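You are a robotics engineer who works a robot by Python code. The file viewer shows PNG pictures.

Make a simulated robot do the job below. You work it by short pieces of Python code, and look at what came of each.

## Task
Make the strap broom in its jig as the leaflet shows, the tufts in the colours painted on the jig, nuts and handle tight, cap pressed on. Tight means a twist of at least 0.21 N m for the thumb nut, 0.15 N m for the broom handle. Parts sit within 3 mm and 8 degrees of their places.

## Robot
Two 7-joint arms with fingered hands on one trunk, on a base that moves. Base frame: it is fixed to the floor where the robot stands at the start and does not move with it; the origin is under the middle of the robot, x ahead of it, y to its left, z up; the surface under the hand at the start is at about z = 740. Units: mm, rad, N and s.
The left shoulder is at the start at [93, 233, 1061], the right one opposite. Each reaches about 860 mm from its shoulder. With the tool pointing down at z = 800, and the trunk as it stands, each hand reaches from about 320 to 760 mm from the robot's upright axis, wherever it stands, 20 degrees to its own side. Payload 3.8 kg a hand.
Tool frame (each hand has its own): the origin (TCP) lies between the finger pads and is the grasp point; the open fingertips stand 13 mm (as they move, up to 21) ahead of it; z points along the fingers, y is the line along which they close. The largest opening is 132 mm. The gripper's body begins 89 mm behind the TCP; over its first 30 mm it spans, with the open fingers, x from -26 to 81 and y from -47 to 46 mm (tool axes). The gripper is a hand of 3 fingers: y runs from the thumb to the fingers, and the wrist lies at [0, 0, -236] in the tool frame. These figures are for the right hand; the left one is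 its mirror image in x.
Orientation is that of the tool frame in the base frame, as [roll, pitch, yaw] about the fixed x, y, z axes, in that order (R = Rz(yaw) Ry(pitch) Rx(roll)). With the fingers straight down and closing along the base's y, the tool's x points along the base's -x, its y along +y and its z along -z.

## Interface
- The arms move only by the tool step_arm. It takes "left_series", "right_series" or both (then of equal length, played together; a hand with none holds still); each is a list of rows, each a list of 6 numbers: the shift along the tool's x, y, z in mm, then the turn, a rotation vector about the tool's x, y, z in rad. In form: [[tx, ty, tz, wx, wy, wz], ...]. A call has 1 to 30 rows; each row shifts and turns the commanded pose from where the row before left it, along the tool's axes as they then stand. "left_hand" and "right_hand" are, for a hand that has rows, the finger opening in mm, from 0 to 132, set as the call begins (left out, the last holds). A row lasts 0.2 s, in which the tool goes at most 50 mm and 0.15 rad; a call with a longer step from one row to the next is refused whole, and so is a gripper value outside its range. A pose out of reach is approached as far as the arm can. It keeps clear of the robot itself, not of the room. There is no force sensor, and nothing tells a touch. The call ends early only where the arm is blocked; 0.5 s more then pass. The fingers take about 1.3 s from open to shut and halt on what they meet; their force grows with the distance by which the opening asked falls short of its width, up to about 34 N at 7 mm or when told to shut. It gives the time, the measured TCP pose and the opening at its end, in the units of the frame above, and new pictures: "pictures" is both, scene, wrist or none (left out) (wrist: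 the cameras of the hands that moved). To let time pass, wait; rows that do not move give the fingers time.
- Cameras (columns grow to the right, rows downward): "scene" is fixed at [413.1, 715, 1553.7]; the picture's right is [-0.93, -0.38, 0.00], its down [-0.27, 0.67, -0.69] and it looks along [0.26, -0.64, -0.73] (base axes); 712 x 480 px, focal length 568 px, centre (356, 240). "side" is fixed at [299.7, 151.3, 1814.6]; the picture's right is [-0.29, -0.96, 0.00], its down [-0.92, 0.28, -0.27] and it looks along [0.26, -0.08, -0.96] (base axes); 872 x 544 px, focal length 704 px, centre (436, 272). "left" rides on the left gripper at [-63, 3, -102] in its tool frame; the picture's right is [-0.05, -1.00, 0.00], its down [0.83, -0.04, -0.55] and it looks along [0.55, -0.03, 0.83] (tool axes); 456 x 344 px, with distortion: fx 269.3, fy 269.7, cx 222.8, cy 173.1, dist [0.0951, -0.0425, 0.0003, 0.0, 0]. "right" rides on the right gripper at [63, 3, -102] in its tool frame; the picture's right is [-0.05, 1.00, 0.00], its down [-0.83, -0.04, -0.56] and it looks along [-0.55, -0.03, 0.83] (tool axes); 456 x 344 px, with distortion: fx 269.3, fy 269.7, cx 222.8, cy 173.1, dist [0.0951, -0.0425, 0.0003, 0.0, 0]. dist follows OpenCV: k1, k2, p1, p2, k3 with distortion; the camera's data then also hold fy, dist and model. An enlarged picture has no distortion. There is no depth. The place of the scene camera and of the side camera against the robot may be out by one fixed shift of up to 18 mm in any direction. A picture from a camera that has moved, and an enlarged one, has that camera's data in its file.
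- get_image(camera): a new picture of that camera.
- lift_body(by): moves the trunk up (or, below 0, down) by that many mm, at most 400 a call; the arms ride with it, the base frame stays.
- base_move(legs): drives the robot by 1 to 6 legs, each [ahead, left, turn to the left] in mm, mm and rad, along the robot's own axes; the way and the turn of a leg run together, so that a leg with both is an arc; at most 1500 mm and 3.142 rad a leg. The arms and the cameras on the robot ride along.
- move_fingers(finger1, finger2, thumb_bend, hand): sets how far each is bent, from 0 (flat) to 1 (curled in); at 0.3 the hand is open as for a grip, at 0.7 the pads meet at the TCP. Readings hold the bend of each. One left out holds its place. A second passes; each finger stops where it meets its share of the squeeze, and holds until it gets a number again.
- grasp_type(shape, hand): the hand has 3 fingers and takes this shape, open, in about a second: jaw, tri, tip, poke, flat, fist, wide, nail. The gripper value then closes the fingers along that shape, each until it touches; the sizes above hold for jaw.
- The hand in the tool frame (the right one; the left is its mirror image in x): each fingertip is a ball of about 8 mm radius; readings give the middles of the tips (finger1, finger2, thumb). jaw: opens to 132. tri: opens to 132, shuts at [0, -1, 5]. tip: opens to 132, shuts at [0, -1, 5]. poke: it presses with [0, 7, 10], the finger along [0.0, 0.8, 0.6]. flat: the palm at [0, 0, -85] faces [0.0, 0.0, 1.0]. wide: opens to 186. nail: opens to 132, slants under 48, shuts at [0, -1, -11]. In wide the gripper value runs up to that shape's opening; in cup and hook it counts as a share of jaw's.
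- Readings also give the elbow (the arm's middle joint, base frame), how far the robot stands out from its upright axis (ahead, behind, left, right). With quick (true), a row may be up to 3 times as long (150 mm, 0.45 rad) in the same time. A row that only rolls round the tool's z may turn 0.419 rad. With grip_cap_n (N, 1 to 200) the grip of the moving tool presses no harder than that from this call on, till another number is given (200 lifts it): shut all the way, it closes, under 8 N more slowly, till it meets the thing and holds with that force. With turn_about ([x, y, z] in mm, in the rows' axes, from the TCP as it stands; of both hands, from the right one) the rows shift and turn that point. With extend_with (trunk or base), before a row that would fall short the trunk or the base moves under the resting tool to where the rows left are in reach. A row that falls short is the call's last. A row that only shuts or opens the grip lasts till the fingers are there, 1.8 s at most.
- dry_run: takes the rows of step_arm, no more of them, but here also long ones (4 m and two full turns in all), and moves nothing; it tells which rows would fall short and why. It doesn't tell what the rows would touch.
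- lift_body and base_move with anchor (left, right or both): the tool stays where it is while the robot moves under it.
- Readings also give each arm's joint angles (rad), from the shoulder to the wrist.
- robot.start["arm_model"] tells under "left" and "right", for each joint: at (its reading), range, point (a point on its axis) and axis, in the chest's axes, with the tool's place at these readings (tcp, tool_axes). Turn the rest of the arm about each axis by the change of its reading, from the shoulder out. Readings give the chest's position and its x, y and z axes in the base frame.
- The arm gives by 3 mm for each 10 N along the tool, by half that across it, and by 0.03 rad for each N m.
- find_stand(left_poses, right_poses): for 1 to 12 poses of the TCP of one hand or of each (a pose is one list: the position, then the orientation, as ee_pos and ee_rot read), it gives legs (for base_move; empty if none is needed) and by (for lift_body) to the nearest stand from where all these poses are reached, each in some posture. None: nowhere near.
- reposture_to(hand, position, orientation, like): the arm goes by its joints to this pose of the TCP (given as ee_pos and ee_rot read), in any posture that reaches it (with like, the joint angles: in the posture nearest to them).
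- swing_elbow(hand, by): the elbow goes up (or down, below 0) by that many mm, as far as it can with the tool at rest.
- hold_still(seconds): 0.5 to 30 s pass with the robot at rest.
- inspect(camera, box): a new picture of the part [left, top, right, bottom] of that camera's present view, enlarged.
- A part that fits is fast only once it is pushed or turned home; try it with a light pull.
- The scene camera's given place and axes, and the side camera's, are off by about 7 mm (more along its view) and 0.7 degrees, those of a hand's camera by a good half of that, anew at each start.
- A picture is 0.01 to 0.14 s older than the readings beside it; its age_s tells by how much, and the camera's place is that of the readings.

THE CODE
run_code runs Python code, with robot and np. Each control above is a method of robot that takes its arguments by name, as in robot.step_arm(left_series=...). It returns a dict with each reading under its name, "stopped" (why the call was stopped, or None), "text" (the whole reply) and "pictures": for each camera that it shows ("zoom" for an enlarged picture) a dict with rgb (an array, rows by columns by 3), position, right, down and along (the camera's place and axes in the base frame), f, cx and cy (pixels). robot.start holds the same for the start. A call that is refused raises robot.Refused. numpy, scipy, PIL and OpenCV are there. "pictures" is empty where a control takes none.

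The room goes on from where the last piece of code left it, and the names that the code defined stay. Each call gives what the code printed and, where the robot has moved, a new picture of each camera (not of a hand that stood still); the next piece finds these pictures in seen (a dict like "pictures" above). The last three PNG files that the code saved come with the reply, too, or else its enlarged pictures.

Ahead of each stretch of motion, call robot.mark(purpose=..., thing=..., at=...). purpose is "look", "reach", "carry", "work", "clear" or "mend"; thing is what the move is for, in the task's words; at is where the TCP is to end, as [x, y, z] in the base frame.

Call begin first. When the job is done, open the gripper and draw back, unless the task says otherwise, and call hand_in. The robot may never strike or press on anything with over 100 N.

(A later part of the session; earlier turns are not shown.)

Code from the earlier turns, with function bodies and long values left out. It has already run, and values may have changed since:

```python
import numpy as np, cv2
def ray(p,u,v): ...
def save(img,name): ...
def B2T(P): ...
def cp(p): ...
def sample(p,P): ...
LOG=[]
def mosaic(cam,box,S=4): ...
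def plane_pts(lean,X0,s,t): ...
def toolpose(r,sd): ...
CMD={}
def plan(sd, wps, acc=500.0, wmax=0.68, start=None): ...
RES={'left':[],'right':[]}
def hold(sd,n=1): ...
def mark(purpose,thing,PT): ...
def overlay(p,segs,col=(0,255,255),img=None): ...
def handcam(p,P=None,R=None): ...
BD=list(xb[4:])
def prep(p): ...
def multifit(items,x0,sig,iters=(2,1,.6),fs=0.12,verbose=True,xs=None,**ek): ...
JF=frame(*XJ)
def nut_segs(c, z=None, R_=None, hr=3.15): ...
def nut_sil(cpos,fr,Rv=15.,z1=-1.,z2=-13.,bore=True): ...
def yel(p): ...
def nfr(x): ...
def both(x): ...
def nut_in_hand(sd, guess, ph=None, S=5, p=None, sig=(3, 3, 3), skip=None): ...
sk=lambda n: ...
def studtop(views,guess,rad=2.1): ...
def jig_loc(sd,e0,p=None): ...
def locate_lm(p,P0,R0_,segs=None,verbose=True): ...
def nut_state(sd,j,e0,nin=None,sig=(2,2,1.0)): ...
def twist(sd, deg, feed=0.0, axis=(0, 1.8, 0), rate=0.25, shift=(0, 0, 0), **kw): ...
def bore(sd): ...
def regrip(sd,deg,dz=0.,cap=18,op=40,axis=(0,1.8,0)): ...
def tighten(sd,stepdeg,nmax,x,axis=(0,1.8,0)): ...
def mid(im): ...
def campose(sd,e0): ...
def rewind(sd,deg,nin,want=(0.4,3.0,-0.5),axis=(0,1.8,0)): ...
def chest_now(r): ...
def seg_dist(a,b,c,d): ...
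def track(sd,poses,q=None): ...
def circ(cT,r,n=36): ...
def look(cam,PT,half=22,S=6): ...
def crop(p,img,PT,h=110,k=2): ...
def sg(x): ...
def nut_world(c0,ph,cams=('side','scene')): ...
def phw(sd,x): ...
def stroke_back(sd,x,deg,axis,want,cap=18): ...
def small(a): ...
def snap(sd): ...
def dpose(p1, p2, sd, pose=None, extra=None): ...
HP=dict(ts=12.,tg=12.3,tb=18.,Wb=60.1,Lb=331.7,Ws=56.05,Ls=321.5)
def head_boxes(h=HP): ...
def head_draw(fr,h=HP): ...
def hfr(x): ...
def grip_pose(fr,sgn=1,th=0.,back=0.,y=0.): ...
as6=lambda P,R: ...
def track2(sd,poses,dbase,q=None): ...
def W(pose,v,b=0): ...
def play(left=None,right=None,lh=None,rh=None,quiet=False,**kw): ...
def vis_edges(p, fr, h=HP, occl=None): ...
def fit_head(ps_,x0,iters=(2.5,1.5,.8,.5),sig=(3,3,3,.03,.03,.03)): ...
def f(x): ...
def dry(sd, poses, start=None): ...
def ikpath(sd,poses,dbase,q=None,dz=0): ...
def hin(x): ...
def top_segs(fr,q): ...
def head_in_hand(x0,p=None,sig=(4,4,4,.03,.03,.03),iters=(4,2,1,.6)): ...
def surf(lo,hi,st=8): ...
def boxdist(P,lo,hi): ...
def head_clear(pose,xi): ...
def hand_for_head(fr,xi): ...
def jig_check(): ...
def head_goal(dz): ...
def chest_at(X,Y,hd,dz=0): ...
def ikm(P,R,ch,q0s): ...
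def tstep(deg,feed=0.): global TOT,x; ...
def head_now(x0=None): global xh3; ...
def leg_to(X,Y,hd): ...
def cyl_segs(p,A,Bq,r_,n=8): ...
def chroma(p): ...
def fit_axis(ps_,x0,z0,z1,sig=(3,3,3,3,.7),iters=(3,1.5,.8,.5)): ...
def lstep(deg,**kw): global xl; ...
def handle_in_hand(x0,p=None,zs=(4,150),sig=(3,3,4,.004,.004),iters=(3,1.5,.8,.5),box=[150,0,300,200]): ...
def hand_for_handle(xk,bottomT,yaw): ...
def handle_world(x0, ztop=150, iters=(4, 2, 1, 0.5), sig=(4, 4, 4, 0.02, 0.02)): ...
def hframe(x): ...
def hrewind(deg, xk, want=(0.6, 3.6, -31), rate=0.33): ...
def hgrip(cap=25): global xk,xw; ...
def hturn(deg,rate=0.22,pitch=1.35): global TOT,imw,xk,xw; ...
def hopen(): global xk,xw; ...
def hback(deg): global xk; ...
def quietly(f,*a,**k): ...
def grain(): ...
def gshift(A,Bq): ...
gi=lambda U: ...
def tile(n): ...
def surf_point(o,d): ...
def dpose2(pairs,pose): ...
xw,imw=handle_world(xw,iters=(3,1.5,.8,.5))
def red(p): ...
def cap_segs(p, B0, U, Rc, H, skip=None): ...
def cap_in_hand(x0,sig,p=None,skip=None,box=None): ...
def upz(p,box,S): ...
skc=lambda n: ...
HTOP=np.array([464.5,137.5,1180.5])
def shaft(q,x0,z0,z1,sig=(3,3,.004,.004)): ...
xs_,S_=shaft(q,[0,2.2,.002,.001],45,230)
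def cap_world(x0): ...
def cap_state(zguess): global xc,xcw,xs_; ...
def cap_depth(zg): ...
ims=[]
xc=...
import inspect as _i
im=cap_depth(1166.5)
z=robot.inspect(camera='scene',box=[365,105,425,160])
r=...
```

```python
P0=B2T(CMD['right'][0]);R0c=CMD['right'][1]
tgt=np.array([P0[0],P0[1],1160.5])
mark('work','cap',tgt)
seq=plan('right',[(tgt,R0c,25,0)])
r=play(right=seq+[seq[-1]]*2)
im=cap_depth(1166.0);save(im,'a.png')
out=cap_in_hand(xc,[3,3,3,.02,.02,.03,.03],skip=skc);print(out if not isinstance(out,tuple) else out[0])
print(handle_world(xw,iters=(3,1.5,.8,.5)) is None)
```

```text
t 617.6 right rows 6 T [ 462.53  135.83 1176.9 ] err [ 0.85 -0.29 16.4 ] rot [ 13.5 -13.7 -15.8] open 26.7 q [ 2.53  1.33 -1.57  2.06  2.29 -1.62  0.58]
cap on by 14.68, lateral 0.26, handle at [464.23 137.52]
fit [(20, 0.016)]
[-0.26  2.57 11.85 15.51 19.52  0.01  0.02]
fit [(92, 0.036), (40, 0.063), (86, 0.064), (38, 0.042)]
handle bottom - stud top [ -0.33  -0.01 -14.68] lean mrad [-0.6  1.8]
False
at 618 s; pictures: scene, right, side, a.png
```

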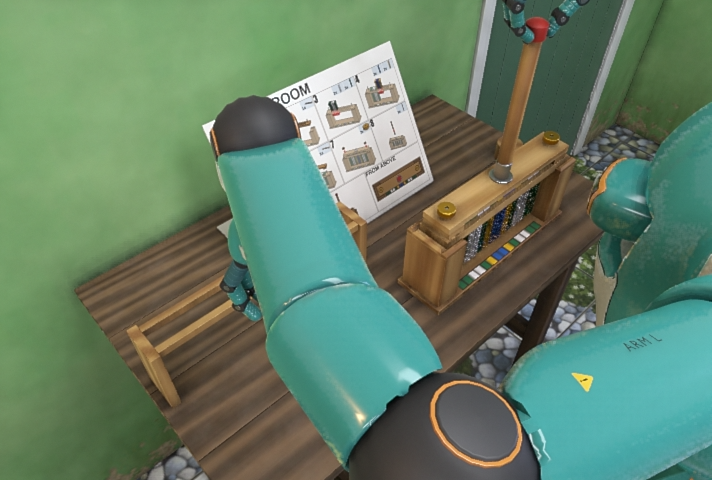

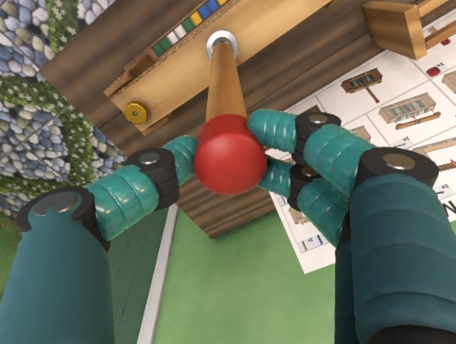

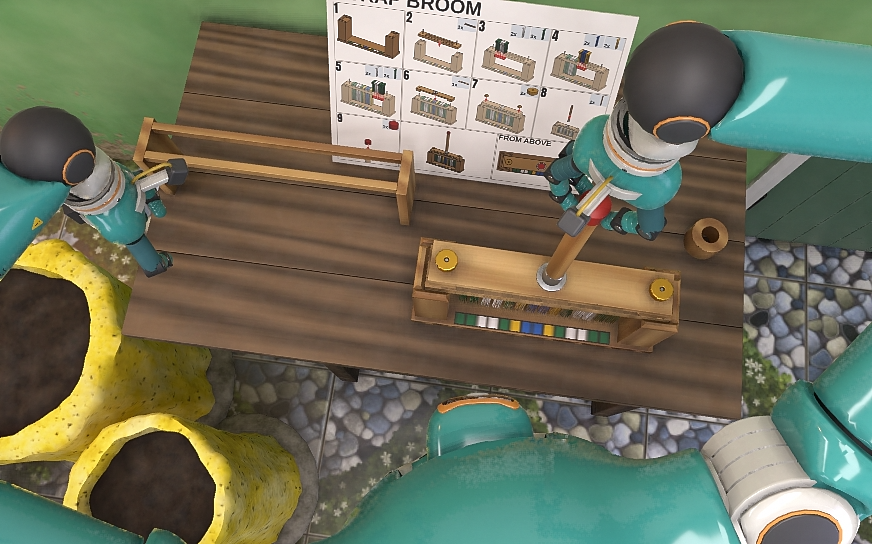

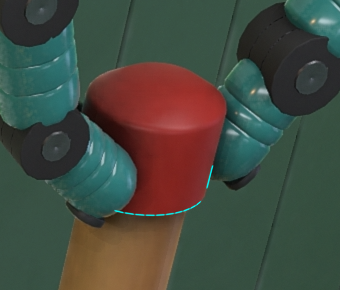

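```python
tgt=np.array([P0[0],P0[1],1177.5])
mark('work','cap',tgt)
r=play(right=plan('right',[(tgt,R0c,35,0)]))
im=cap_depth(1166.2);save(im,'a.png')
out=cap_in_hand(xc,[3,3,3,.02,.02,.03,.03],skip=skc)
_=handle_world(xw,iters=(3,1.5,.8,.5))
```

```text
t 618.7 right rows 3 T [ 461.47  134.56 1180.9 ] err [-0.21 -1.56  3.4 ] rot [ -1.   -2.9 -15.9] open 26.0 q [ 2.53  1.32 -1.56  2.05  2.31 -1.65  0.58]
cap on by 13.99, lateral -0.09, handle at [464.09 137.51]
fit [(20, 0.014)]
fit [(93, 0.029), (40, 0.06), (87, 0.065), (39, 0.067)]
handle bottom - stud top [ -0.32  -0.01 -14.65] lean mrad [-0.7  0.6]
at 619 s; pictures: scene, right, side, a.png
```

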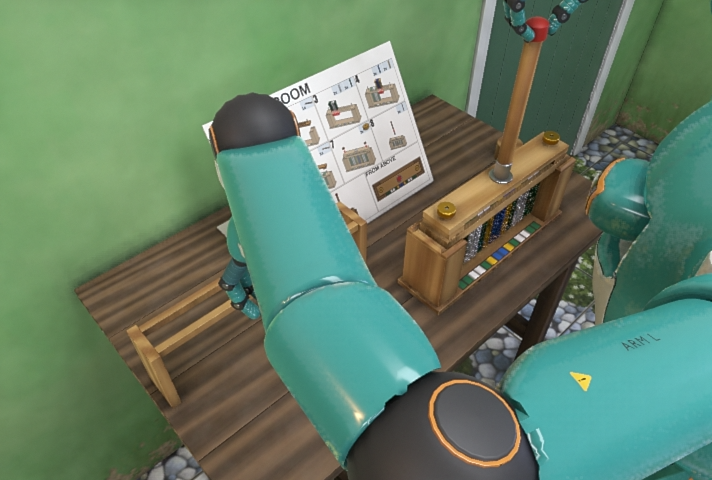

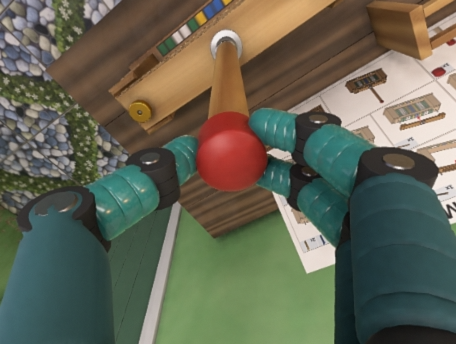

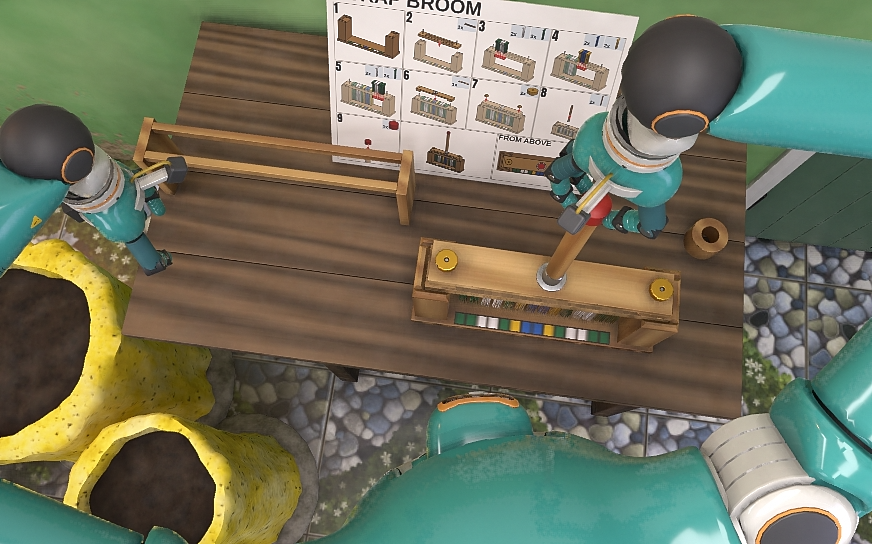

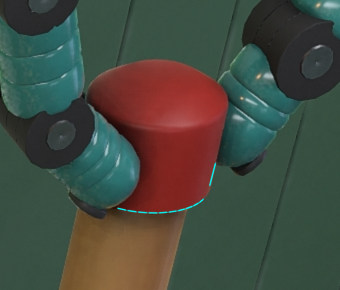

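```python
print('in hand before',out if not isinstance(out,tuple) else out[0])
tgt=np.array([P0[0],P0[1],1180.5])
mark('work','cap',tgt)
r=play(right=plan('right',[(tgt,R0c,10,0)]))
im=cap_depth(1167);save(im,'a.png')
out=cap_in_hand(xc,[3,3,3,.02,.02,.03,.03],skip=skc);print(out if not isinstance(out,tuple) else out[0])
_=handle_world(xw,iters=(3,1.5,.8,.5))
```

```text
in hand before [-0.19  2.83 14.35 15.5  19.52  0.01  0.02]
t 619.2 right rows 2 T [ 461.12  134.61 1181.1 ] err [-0.57 -1.51  0.6 ] rot [ -2.9  -1.8 -15.9] open 25.9 q [ 2.54  1.32 -1.56  2.05  2.31 -1.65  0.58]
cap on by 12.34, lateral -0.05, handle at [464.22 137.52]
fit [(20, 0.015)]
[-0.19  2.87 14.51 15.5  19.52  0.01  0.02]
fit [(92, 0.034), (40, 0.057), (87, 0.069), (38, 0.068)]
handle bottom - stud top [ -0.3   -0.02 -14.7 ] lean mrad [-0.2  0.6]
at 619 s; pictures: scene, side, a.png
```

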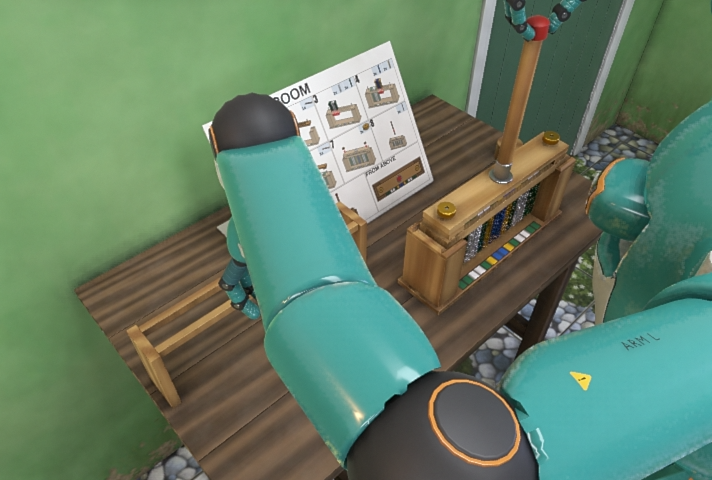

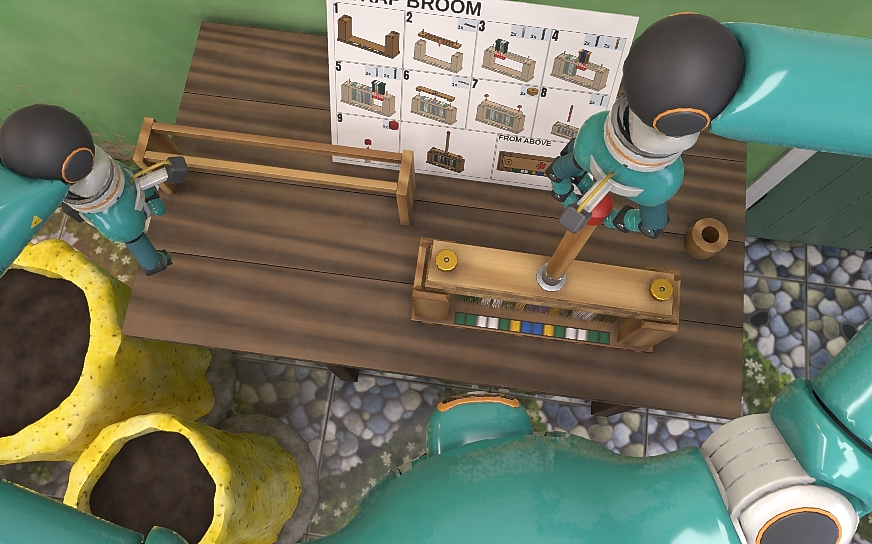

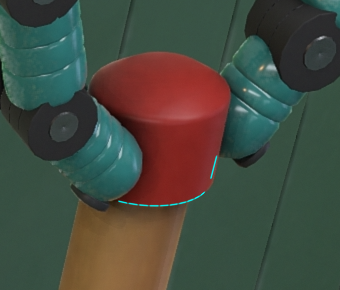

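```python
mark('clear','cap',B2T(CMD['right'][0]))
r=play(right=hold('right',1),rh=70)
im=cap_depth(1167);save(im,'a.png')
_=handle_world(xw,iters=(3,1.5,.8,.5))
print({k:v for k,v in r.items() if k.startswith('right')})
```

```text
t 620.6 right rows 1 T [ 460.98  134.66 1181.5 ] err [-0.7  -1.46  1.  ] rot [ -2.9  -1.8 -15.9] open 68.4 q [ 2.54  1.32 -1.56  2.05  2.31 -1.65  0.58]
cap on by 14.20, lateral -0.50, handle at [464.23 137.52]
fit [(92, 0.027), (41, 0.057), (87, 0.063), (37, 0.055)]
handle bottom - stud top [ -0.32  -0.01 -14.64] lean mrad [-0.   0.6]
{'right_ee_pos': [474.5, -74.1, 1181.5], 'right_ee_rot': [-3.14, 0.003, 2.163], 'right_opening': 68.4, 'right_shape': 'jaw', 'right_bend': [0.49, 0.49, 0.49], 'right_fingertips': [[12.0, 41.7, 4.6], [-12.0, 43.2, 5.0], [0.6, -43.0, 3.5]], 'right_joint angles': [2.536, 1.321, -1.562, 2.047, 2.311, -1.653, 0.581], 'right_elbow': [340.5, -337.6, 1373.6], "right joints allow a turn about the tool's z of": [2.618, -3.84]}
at 621 s; pictures: scene, right, side, a.png
```

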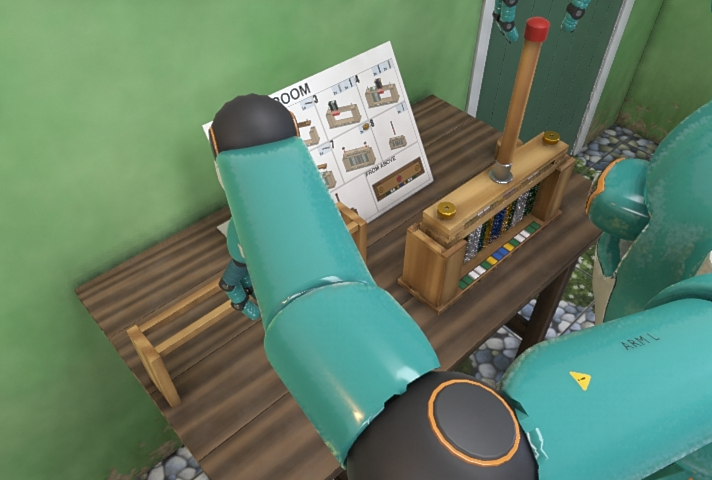

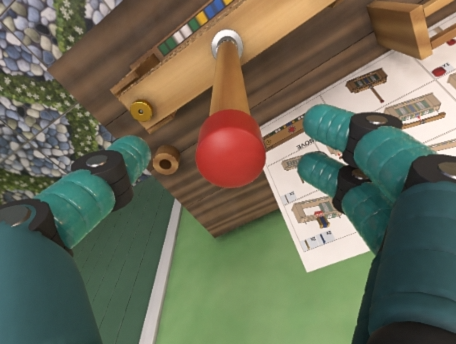

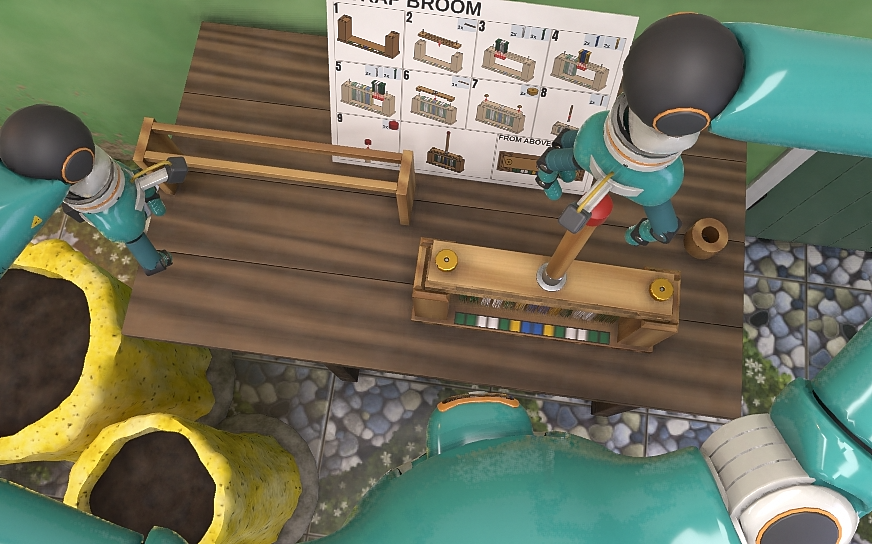

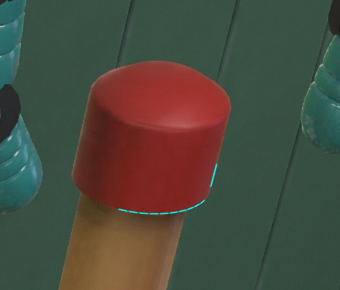

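```python
g=np.array([P0[0],P0[1],1179.0])
mark('mend','cap',g)
r=play(right=plan('right',[(g,R0c,10,0)]),rh=40,quiet=True)
r=play(right=hold('right',1),rh=0)
out=cap_in_hand(xc,[3,3,3,.02,.02,.03,.03],skip=skc);print(out)
im=cap_depth(1166.5)
up=g+[0,0,38]
mark('mend','cap',up)
r=play(right=plan('right',[(g+[0,0,16],R0c,30,3),(up,R0c,60,0)]))
out=cap_in_hand(xc,[3,3,3,.02,.02,.03,.03],skip=skc);print(out)
im=cap_depth(1204.5);save(im,'a.png')
_=handle_world(xw,iters=(3,1.5,.8,.5))
```

```text
t 622.5 right rows 1 T [ 461.07  134.48 1180.  ] err [-0.61 -1.64  1.  ] rot [ -2.9  -1.8 -15.9] open 23.5 q [ 2.53  1.32 -1.56  2.05  2.31 -1.65  0.58]
fit [(20, 0.014)]
(array([-0.35,  3.01, 14.61, 15.5 , 19.52,  0.01,  0.02]), array([[[174, 134,  89],
        [174, 134,  89],
        [172, 132,  87],
        ...,
        [ 73,  56,  41],
        [ 72,  55,  39],
        [ 74,  55,  42]],

       [[175, 135,  89],
        [174, 134,  88],
        [173, 133,  87],
        ...,
        [ 74,  56,  42],
        [ 74,  56,  41],
        [ 73,  56,  42]],

       [[176, 137,  90],
        [174, 135,  88],
        [175, 135,  88],
        ...,
        [ 74,  56,  42],
        [ 75,  57,  43],
        [ 73,  56,  41]],

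       ...,

       [[ 48,  63,  51],
        [ 51,  65,  52],
        [ 51,  61,  50],
        ...,
        [215, 199, 190],
        [217, 201, 192],
        [216, 200, 191]],

       [[ 49,  64,  50],
        [ 52,  65,  53],
        [ 53,  62,  51],
        ...,
        [216, 200, 191],
        [217, 201, 191],
        [217, 200, 191]],

       [[ 49,  65,  51],
        [ 52,  64,  53],
        [ 57,  64,  54],
        ...,
        [217, 202, 192],
        [216, 201, 191],
        [217, 201, 191]]], shape=(676, 597, 3), dtype=uint8))
cap on by 13.70, lateral 0.41, handle at [464.28 137.52]
t 623.9 right rows 5 T [ 461.67  135.32 1217.8 ] err [-0.01 -0.81  0.8 ] rot [ -2.9  -1.8 -15.9] open 24.1 q [ 2.57  1.3  -1.52  1.95  2.35 -1.74  0.56]
fit [(20, 0.02)]
(array([-0.34,  3.6 , 13.93, 15.5 , 19.52,  0.01,  0.02]), array([[[147, 113,  73],
        [148, 115,  75],
        [148, 113,  75],
        ...,
        [ 83,  63,  48],
        [ 82,  62,  46],
        [ 78,  59,  43]],

       [[149, 115,  75],
        [148, 114,  75],
        [147, 114,  75],
        ...,
        [ 83,  63,  47],
        [ 80,  61,  45],
        [ 80,  61,  45]],

       [[148, 114,  73],
        [150, 115,  75],
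        [151, 117,  76],
        ...,
        [ 82,  62,  46],
        [ 78,  60,  44],
        [ 80,  60,  46]],

       ...,

       [[ 47,  63,  49],
        [ 47,  60,  47],
        [ 57,  65,  55],
        ...,
        [215, 200, 193],
        [212, 198, 189],
        [208, 195, 185]],

       [[ 48,  64,  51],
        [ 47,  59,  47],
        [ 70,  76,  67],
        ...,
        [204, 190, 182],
        [214, 200, 191],
        [209, 195, 186]],

       [[ 49,  64,  51],
        [ 48,  58,  48],
        [ 91,  96,  88],
        ...,
        [169, 156, 147],
        [213, 199, 190],
        [211, 197, 188]]], shape=(676, 597, 3), dtype=uint8))
cap on by -25.34, lateral 0.74, handle at [464.23 137.52]
fit [(93, 0.031), (40, 0.057), (85, 0.066), (41, 0.057)]
handle bottom - stud top [ -0.32  -0.01 -14.65] lean mrad [-0.   0.6]
at 624 s; pictures: scene, right, side, a.png
```

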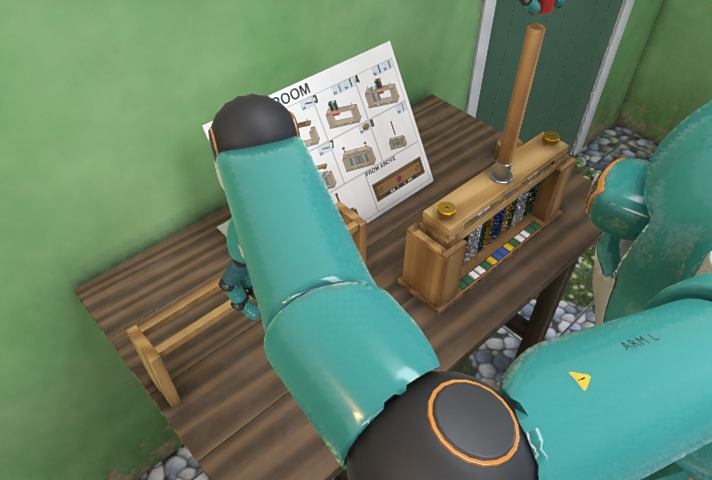

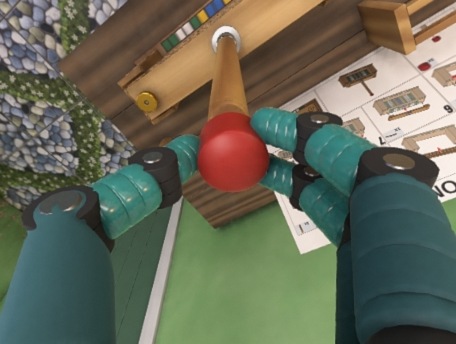

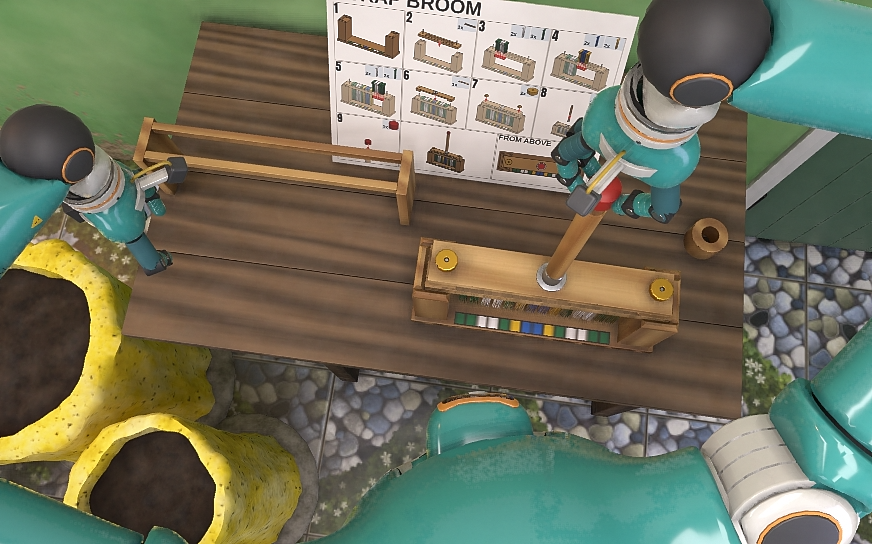

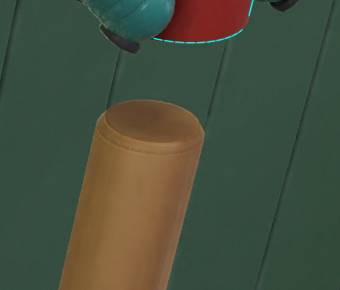

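```python
z=robot.inspect(camera='side',box=[345,112,490,190])
im1=z['pictures']['zoom']['rgb']
from PIL import Image
save(np.array(Image.fromarray(im1).resize((im1.shape[1]*3//2,im1.shape[0]*3//2),Image.LANCZOS)),'a.png')
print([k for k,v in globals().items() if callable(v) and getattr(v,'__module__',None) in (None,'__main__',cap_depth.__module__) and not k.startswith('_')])
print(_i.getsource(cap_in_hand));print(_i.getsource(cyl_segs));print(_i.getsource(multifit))
```

```text
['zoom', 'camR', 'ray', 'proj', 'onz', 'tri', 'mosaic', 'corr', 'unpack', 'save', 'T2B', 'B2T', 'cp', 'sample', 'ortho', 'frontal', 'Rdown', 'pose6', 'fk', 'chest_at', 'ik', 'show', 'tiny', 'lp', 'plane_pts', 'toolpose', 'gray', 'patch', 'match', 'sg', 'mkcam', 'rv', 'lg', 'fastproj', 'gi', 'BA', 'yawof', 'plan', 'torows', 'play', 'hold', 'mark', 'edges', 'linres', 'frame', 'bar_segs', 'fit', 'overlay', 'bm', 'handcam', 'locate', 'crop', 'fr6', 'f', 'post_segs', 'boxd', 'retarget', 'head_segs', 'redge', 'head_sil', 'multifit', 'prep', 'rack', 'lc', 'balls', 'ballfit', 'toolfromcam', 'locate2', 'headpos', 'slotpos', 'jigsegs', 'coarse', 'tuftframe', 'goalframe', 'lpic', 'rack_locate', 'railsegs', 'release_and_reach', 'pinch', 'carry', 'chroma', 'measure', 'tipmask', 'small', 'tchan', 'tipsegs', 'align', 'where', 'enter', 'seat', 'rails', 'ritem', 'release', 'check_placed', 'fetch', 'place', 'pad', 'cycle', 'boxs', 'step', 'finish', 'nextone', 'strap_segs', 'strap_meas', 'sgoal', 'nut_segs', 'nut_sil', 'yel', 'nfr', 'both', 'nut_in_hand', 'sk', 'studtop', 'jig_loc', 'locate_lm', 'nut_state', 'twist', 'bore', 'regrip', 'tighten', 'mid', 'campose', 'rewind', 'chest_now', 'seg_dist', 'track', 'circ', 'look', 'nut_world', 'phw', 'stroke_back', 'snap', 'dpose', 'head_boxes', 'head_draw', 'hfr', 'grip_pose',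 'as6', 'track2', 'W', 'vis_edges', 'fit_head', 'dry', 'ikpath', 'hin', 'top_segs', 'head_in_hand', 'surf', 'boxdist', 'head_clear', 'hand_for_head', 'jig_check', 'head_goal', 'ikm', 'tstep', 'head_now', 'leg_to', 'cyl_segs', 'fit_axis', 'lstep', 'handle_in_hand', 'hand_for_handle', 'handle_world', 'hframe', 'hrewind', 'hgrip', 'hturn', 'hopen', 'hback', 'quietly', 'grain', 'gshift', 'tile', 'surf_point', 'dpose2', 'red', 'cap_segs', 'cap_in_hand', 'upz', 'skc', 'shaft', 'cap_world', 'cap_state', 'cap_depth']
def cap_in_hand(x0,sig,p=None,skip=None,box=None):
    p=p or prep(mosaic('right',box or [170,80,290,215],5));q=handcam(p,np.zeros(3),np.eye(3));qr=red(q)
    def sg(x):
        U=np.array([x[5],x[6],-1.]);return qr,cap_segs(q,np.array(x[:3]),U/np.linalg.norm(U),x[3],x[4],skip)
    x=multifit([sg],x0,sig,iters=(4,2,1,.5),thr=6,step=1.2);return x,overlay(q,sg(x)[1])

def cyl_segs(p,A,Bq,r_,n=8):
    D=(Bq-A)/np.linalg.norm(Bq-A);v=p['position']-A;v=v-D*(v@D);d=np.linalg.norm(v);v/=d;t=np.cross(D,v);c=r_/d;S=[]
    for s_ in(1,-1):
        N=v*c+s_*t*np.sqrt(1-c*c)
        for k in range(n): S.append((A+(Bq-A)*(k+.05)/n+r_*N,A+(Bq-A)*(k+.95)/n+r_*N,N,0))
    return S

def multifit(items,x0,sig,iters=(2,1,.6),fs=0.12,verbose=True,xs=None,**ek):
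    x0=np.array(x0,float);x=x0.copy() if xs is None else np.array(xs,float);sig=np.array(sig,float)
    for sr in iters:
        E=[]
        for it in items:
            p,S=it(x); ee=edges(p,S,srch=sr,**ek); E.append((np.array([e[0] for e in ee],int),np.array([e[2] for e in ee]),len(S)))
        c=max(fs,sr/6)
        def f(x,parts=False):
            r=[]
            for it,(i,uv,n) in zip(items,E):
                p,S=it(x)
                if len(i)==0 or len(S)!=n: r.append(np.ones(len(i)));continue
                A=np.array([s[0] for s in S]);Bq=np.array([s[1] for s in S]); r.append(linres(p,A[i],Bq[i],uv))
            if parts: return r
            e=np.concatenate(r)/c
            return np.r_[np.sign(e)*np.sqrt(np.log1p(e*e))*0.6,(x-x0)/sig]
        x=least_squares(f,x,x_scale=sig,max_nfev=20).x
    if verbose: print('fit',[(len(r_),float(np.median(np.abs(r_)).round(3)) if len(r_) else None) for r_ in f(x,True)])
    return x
at 624 s; pictures: a.png
```

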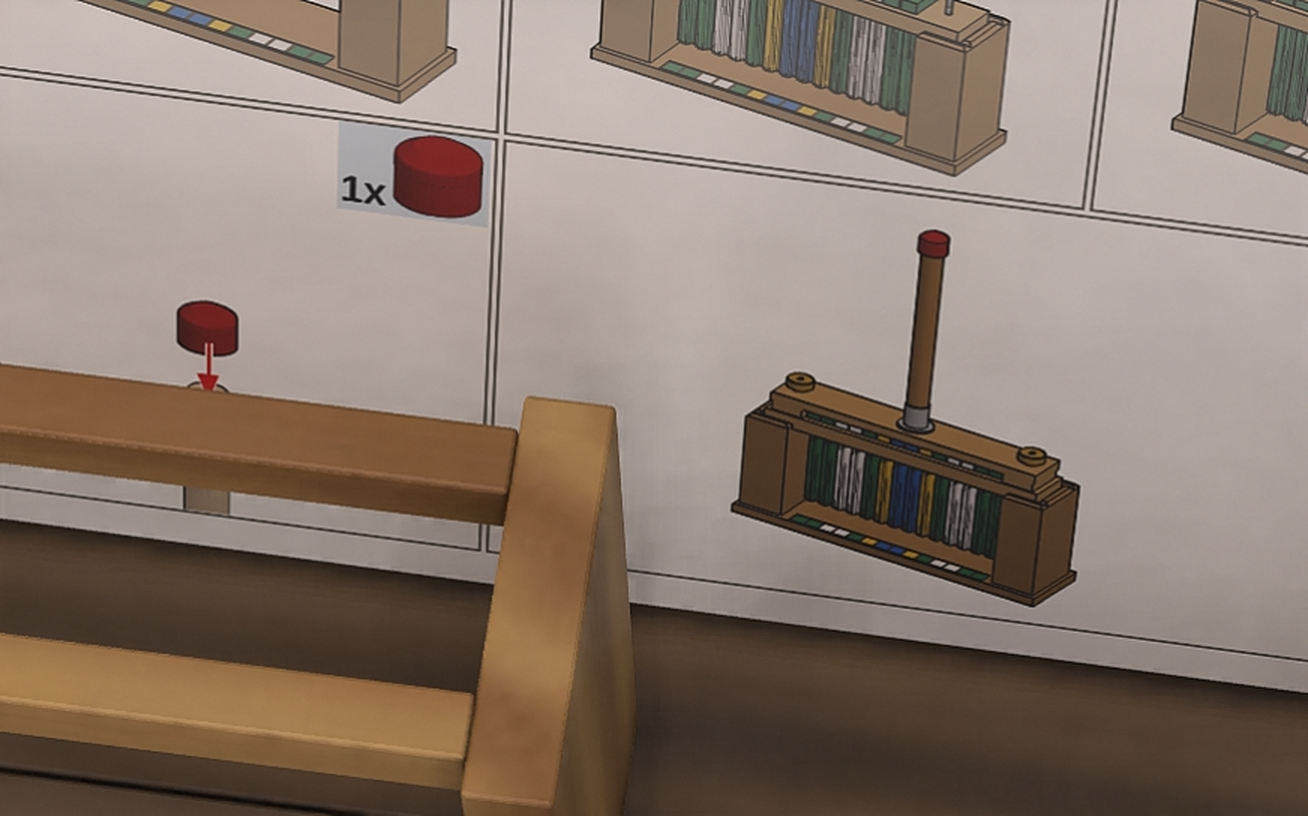

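```python
print('old shaft',xs_)
xc=np.array([-0.34,3.6,13.93,15.5,19.52,0.01,0.02])
p=prep(mosaic('right',[170,0,290,215],5));q=handcam(p,np.zeros(3),np.eye(3))
xc,img=cap_in_hand(xc,[3,3,1,.02,.02,.03,.03],p=p,skip=skc);print('cap in hand',xc[:3],(xc[5:]*1000).round())
xs2,S_=shaft(q,xs_,75,260);print('shaft at z=40',xs2[:2]+40*xs2[2:],xs2[2:]*1000)
save(cv2.resize(overlay(q,S_,img=img),None,fx=.6,fy=.6,interpolation=cv2.INTER_AREA),'a.png')
Rc=CMD['right'][1];print('tool x in T',B2T(Rc[:,0]),'tool y in T',B2T(Rc[:,1]))
```

```text
old shaft [-0.27  2.76  0.    0.  ]
fit [(20, 0.016)]
cap in hand [-0.34  3.59 13.92] [12. 21.]
fit [(129, 0.019)]
shaft at z=40 [-0.44  2.62] [1.47 0.83]
tool x in T [-0.87  0.5   0.  ] tool y in T [0.5  0.87 0.  ]
at 624 s; pictures: a.png
```

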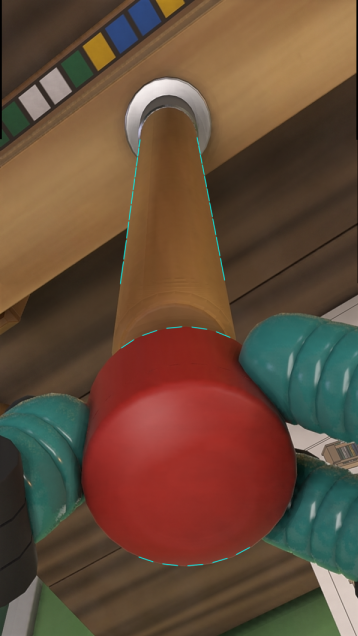

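```python
XY=np.array([P0[0]-0.35,P0[1]-0.8])
def capgo(z,v,purpose='carry',guess=None,pre=()):
    t=np.r_[XY,z];mark(purpose,'cap',t)
    r=play(right=plan('right',list(pre)+[(t,R0c,v,0)]))
    return capmeas(guess)
def capmeas(guess=None):
    global xc
    xc,_=quietly(cap_in_hand,xc,[3,3,3,.02,.02,.03,.03],skip=skc)
    z=B2T(CMD['right'][0])[2];free=z+2.7-xc[2]
    print('in hand',xc[:3],'free would be on by %.2f'%(HTOP[2]-free))
    im=cap_depth(guess or max(free,1166.3));save(im,'a.png')
capgo(1183.5,20,pre=[(np.r_[XY,1198],R0c,50,3)])
```

```text
t 625.4 right rows 6 T [ 461.45  133.67 1185.1 ] err [ 0.12 -1.66  1.6 ] rot [ -2.9  -1.8 -15.9] open 23.6 q [ 2.56  1.32 -1.57  2.04  2.32 -1.66  0.58]

in hand [-0.37  3.53 13.94] free would be on by 8.24
cap on by 9.02, lateral 0.40, handle at [464.38 137.52]
at 625 s; pictures: scene, right, side, a.png
```

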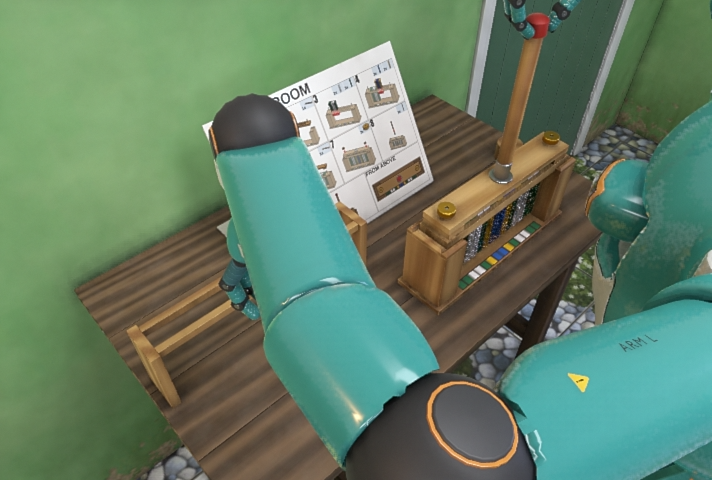

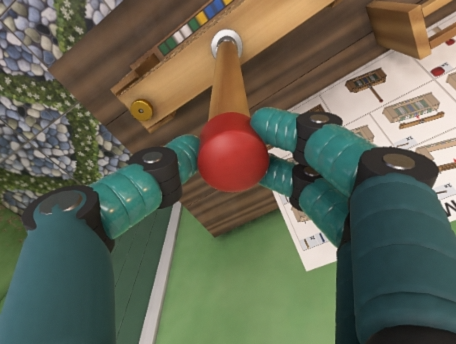

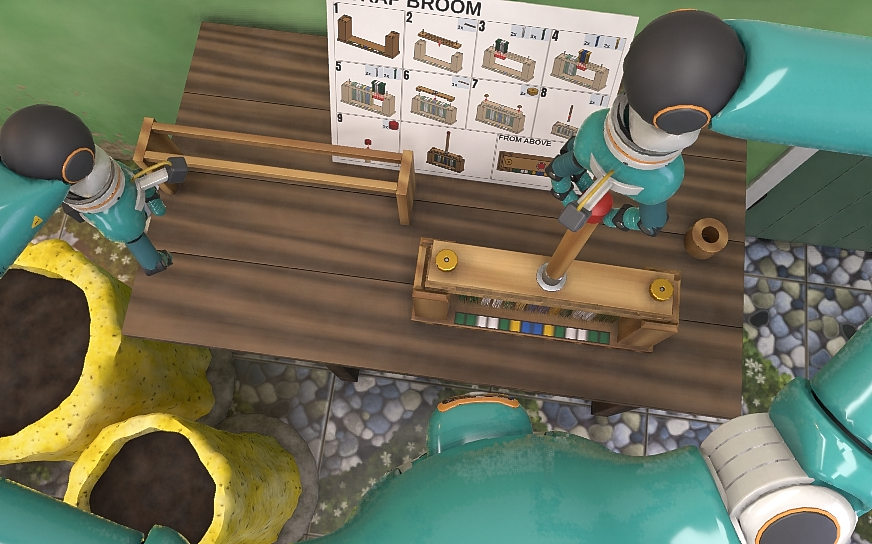

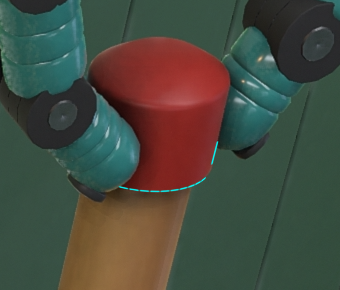

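```python
capgo(1180.0,10,guess=1168.5)
```

```text
t 626.1 right rows 2 T [ 461.03  134.57 1180.9 ] err [-0.31 -0.75  0.9 ] rot [ -2.9  -1.8 -15.9] open 23.6 q [ 2.55  1.32 -1.57  2.05  2.32 -1.65  0.58]

in hand [-0.38  3.54 13.94] free would be on by 11.74
cap on by 12.98, lateral 0.25, handle at [464.34 137.52]
at 626 s; pictures: scene, right, side, a.png
```

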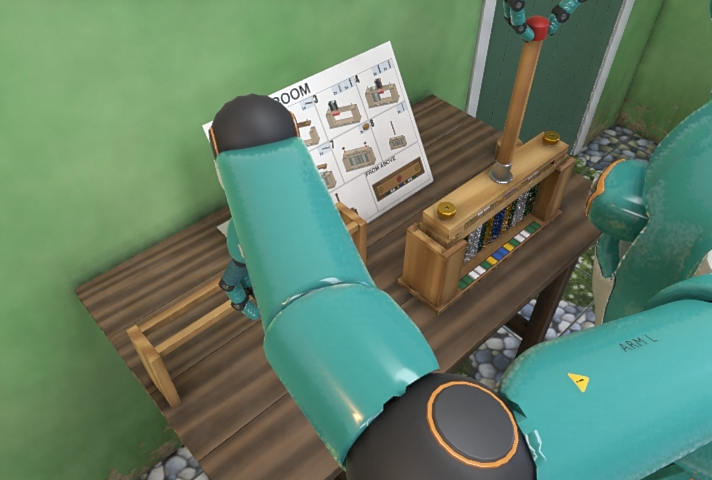

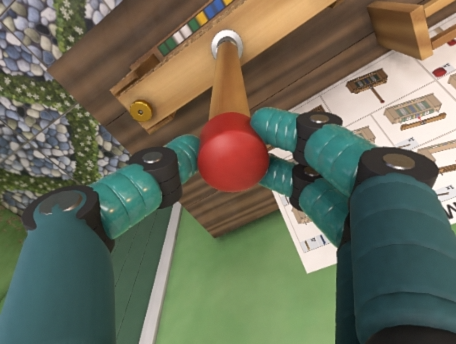

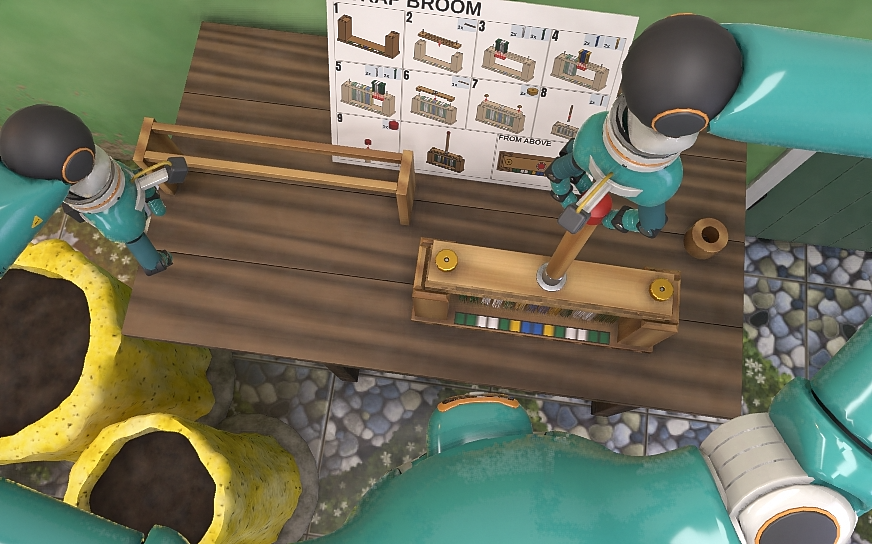

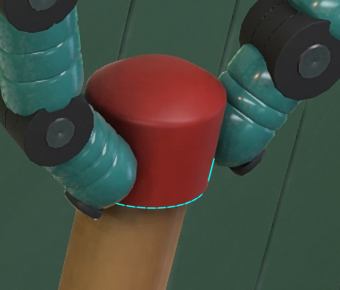

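```python
z=robot.inspect(camera='side',box=[420,130,472,182]);pz=z['pictures']['zoom'];print(pz['rgb'].shape,pz['f'],pz['cx'],pz['cy'])
save(np.array(Image.fromarray(pz['rgb']).resize((pz['rgb'].shape[1]*2,pz['rgb'].shape[0]*2),Image.BICUBIC)),'a.png')
```

```text
(544, 872, 3) 7360.1 331.4 1485.5
at 626 s; pictures: a.png
```

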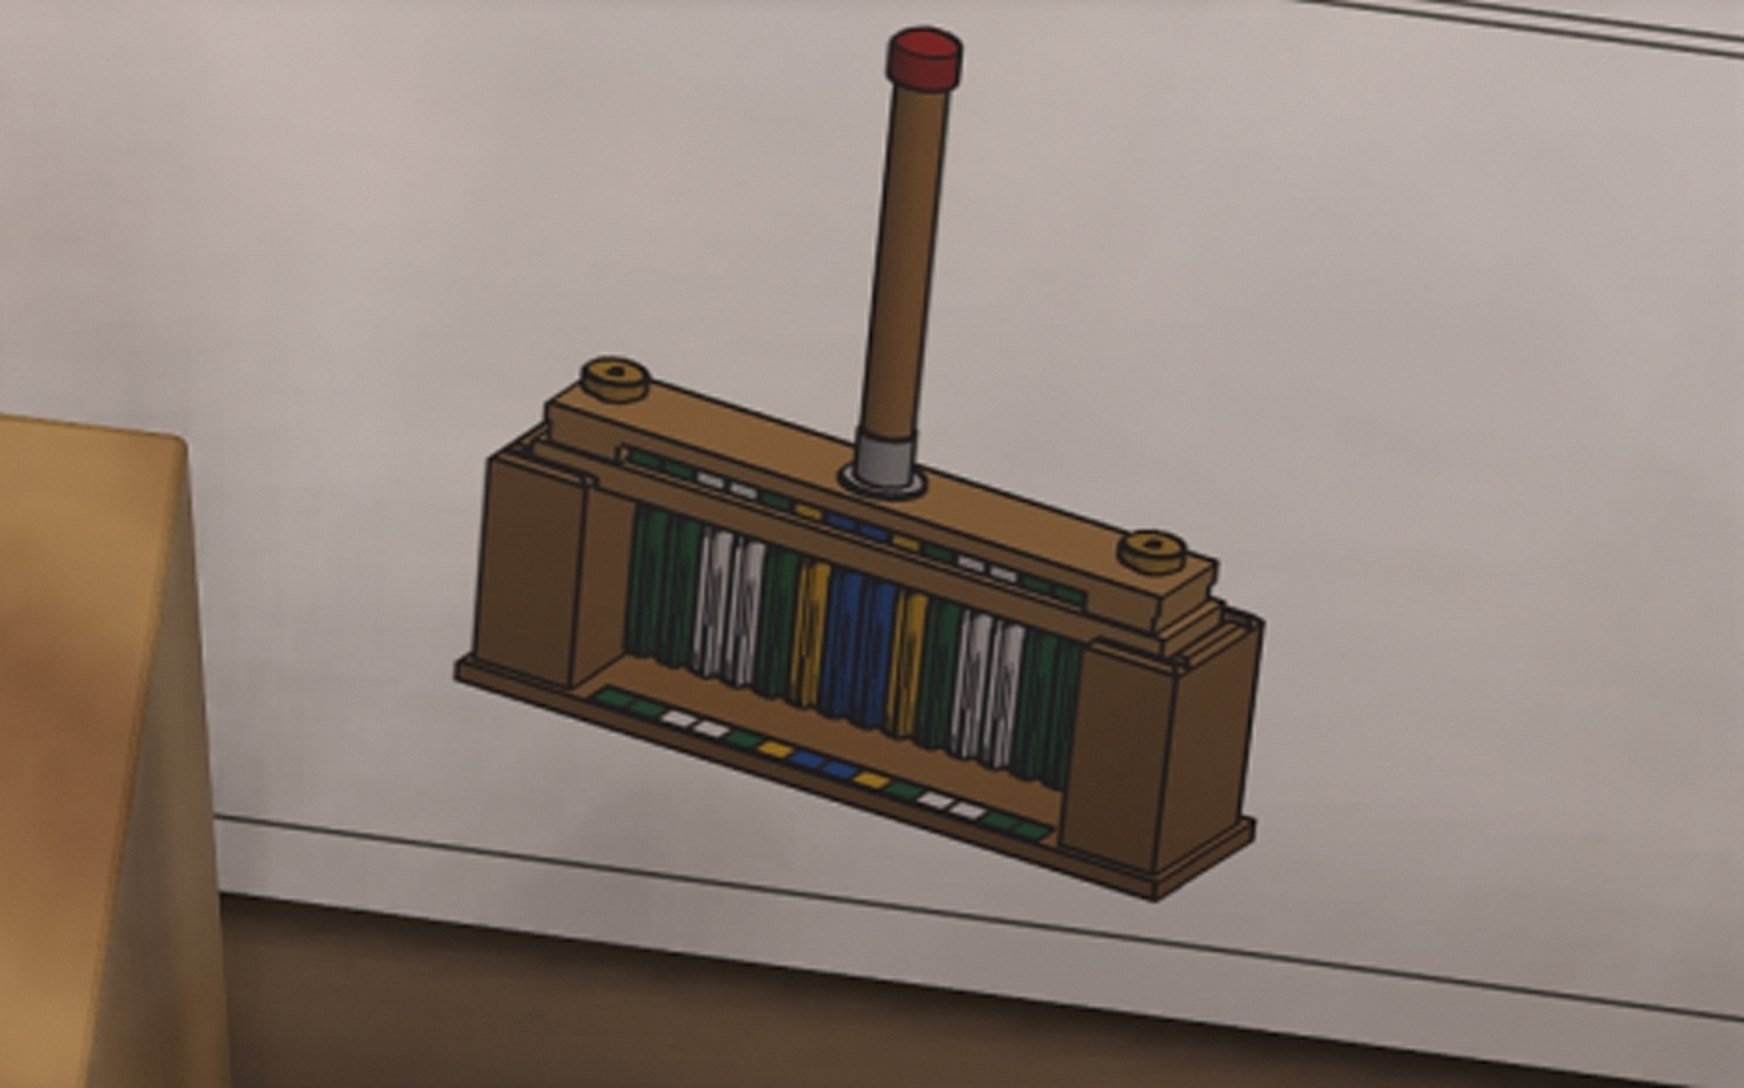

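```python
print(HP)
ims=[];
for k in range(6):
    z=robot.inspect(camera='side',box=[420,130,472,182]);pz=z['pictures']['zoom'];ims.append(pz['rgb'].astype(float))
pz=dict(pz);pz['rgb']=np.mean(ims,0).astype(np.uint8)
for k in('position','right','down','along'): pz[k]=np.array(pz[k],float)
pz['cam']='side';pz['r']=LOG[-1]
pl=cp(pz)
lean=np.arctan2(807-658,1004-739.6)
def toplane(p,u,v):
    o,d=ray(p,u,v);A=plane_pts(lean,658,np.array(0.),np.array(0.));e1=plane_pts(lean,658,np.array(1.),np.array(0.))-A;e2=plane_pts(lean,658,np.array(0.),np.array(1.))-A
    s=np.linalg.solve(np.c_[e1,e2,-d],o-A);return s[:2]
for uv in((228,339),(626,419),(462,20),(578,450),(110,408),(870,510)): print(uv,toplane(pl,*uv))
```

```text
{'ts': 12.0, 'tg': 12.3, 'tb': 18.0, 'Wb': 60.1, 'Lb': 331.7, 'Ws': 56.05, 'Ls': 321.5}
(228, 339) [334.93  27.59]
(626, 419) [272.44  21.96]
(462, 20) [303.58  90.8 ]
(578, 450) [279.27  14.88]
(110, 408) [352.61  11.56]
(870, 510) [233.06  10.46]
at 626 s; pictures: 3020_zoom.png, 3021_zoom.png, 3022_zoom.png
```

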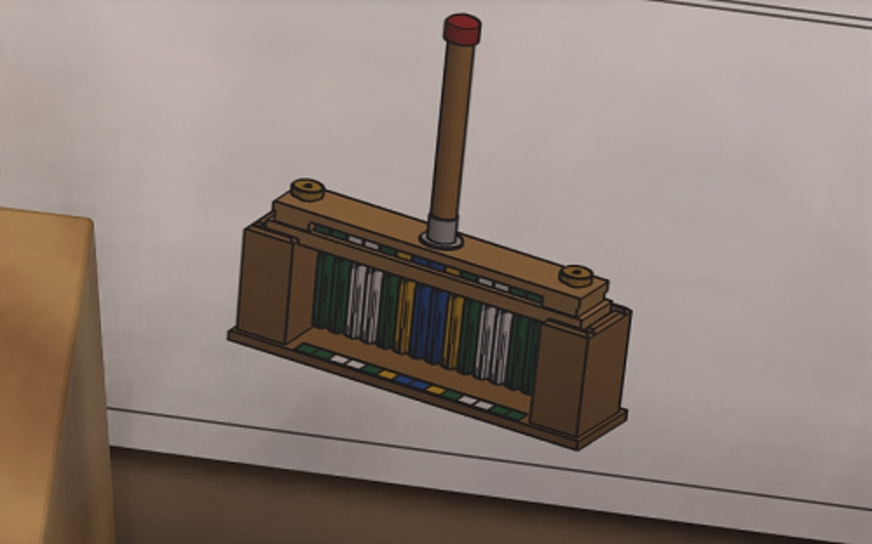

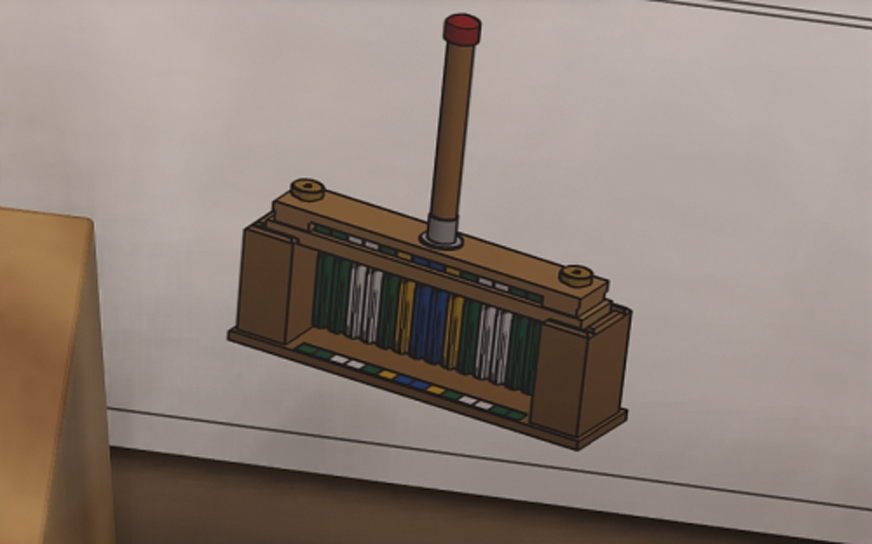

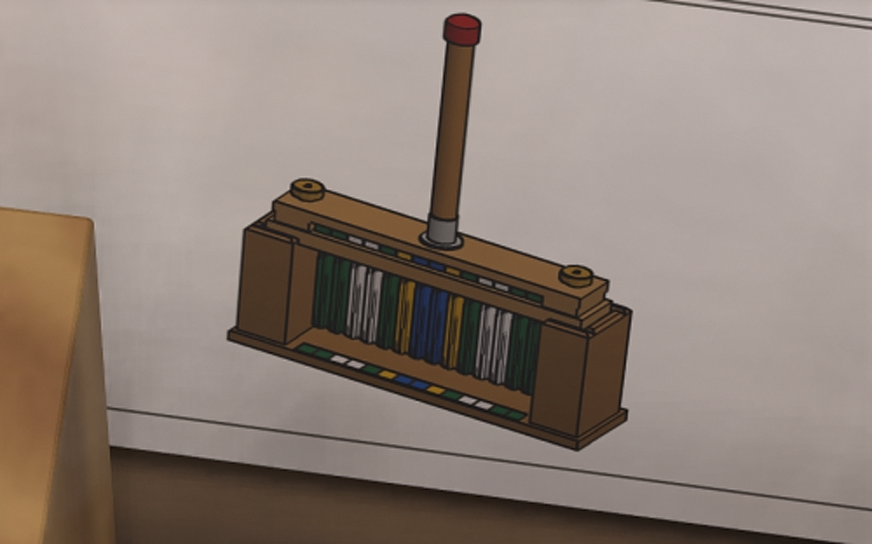

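```python
SS=16;s0,t1=340,96
ss=s0-(np.arange(72*SS)+.5)/SS;tt=t1-(np.arange(84*SS)+.5)/SS
Sg,Tg=np.meshgrid(ss,tt)
flat=sample(pl,plane_pts(lean,658,Sg,Tg));save(flat,'a.png');print(flat.shape)
print(JF[0],B2T(JF[0]),BD)
```

```text
(1344, 1152, 3)
[479.46 -74.02 890.89] [465.45 136.84 890.89] [np.float64(17.09355335716945), np.float64(12.51712262910042), np.float64(34.28881061306098), np.float64(60.12888313008172), np.float64(331.68796005977293)]
at 626 s; pictures: a.png
```

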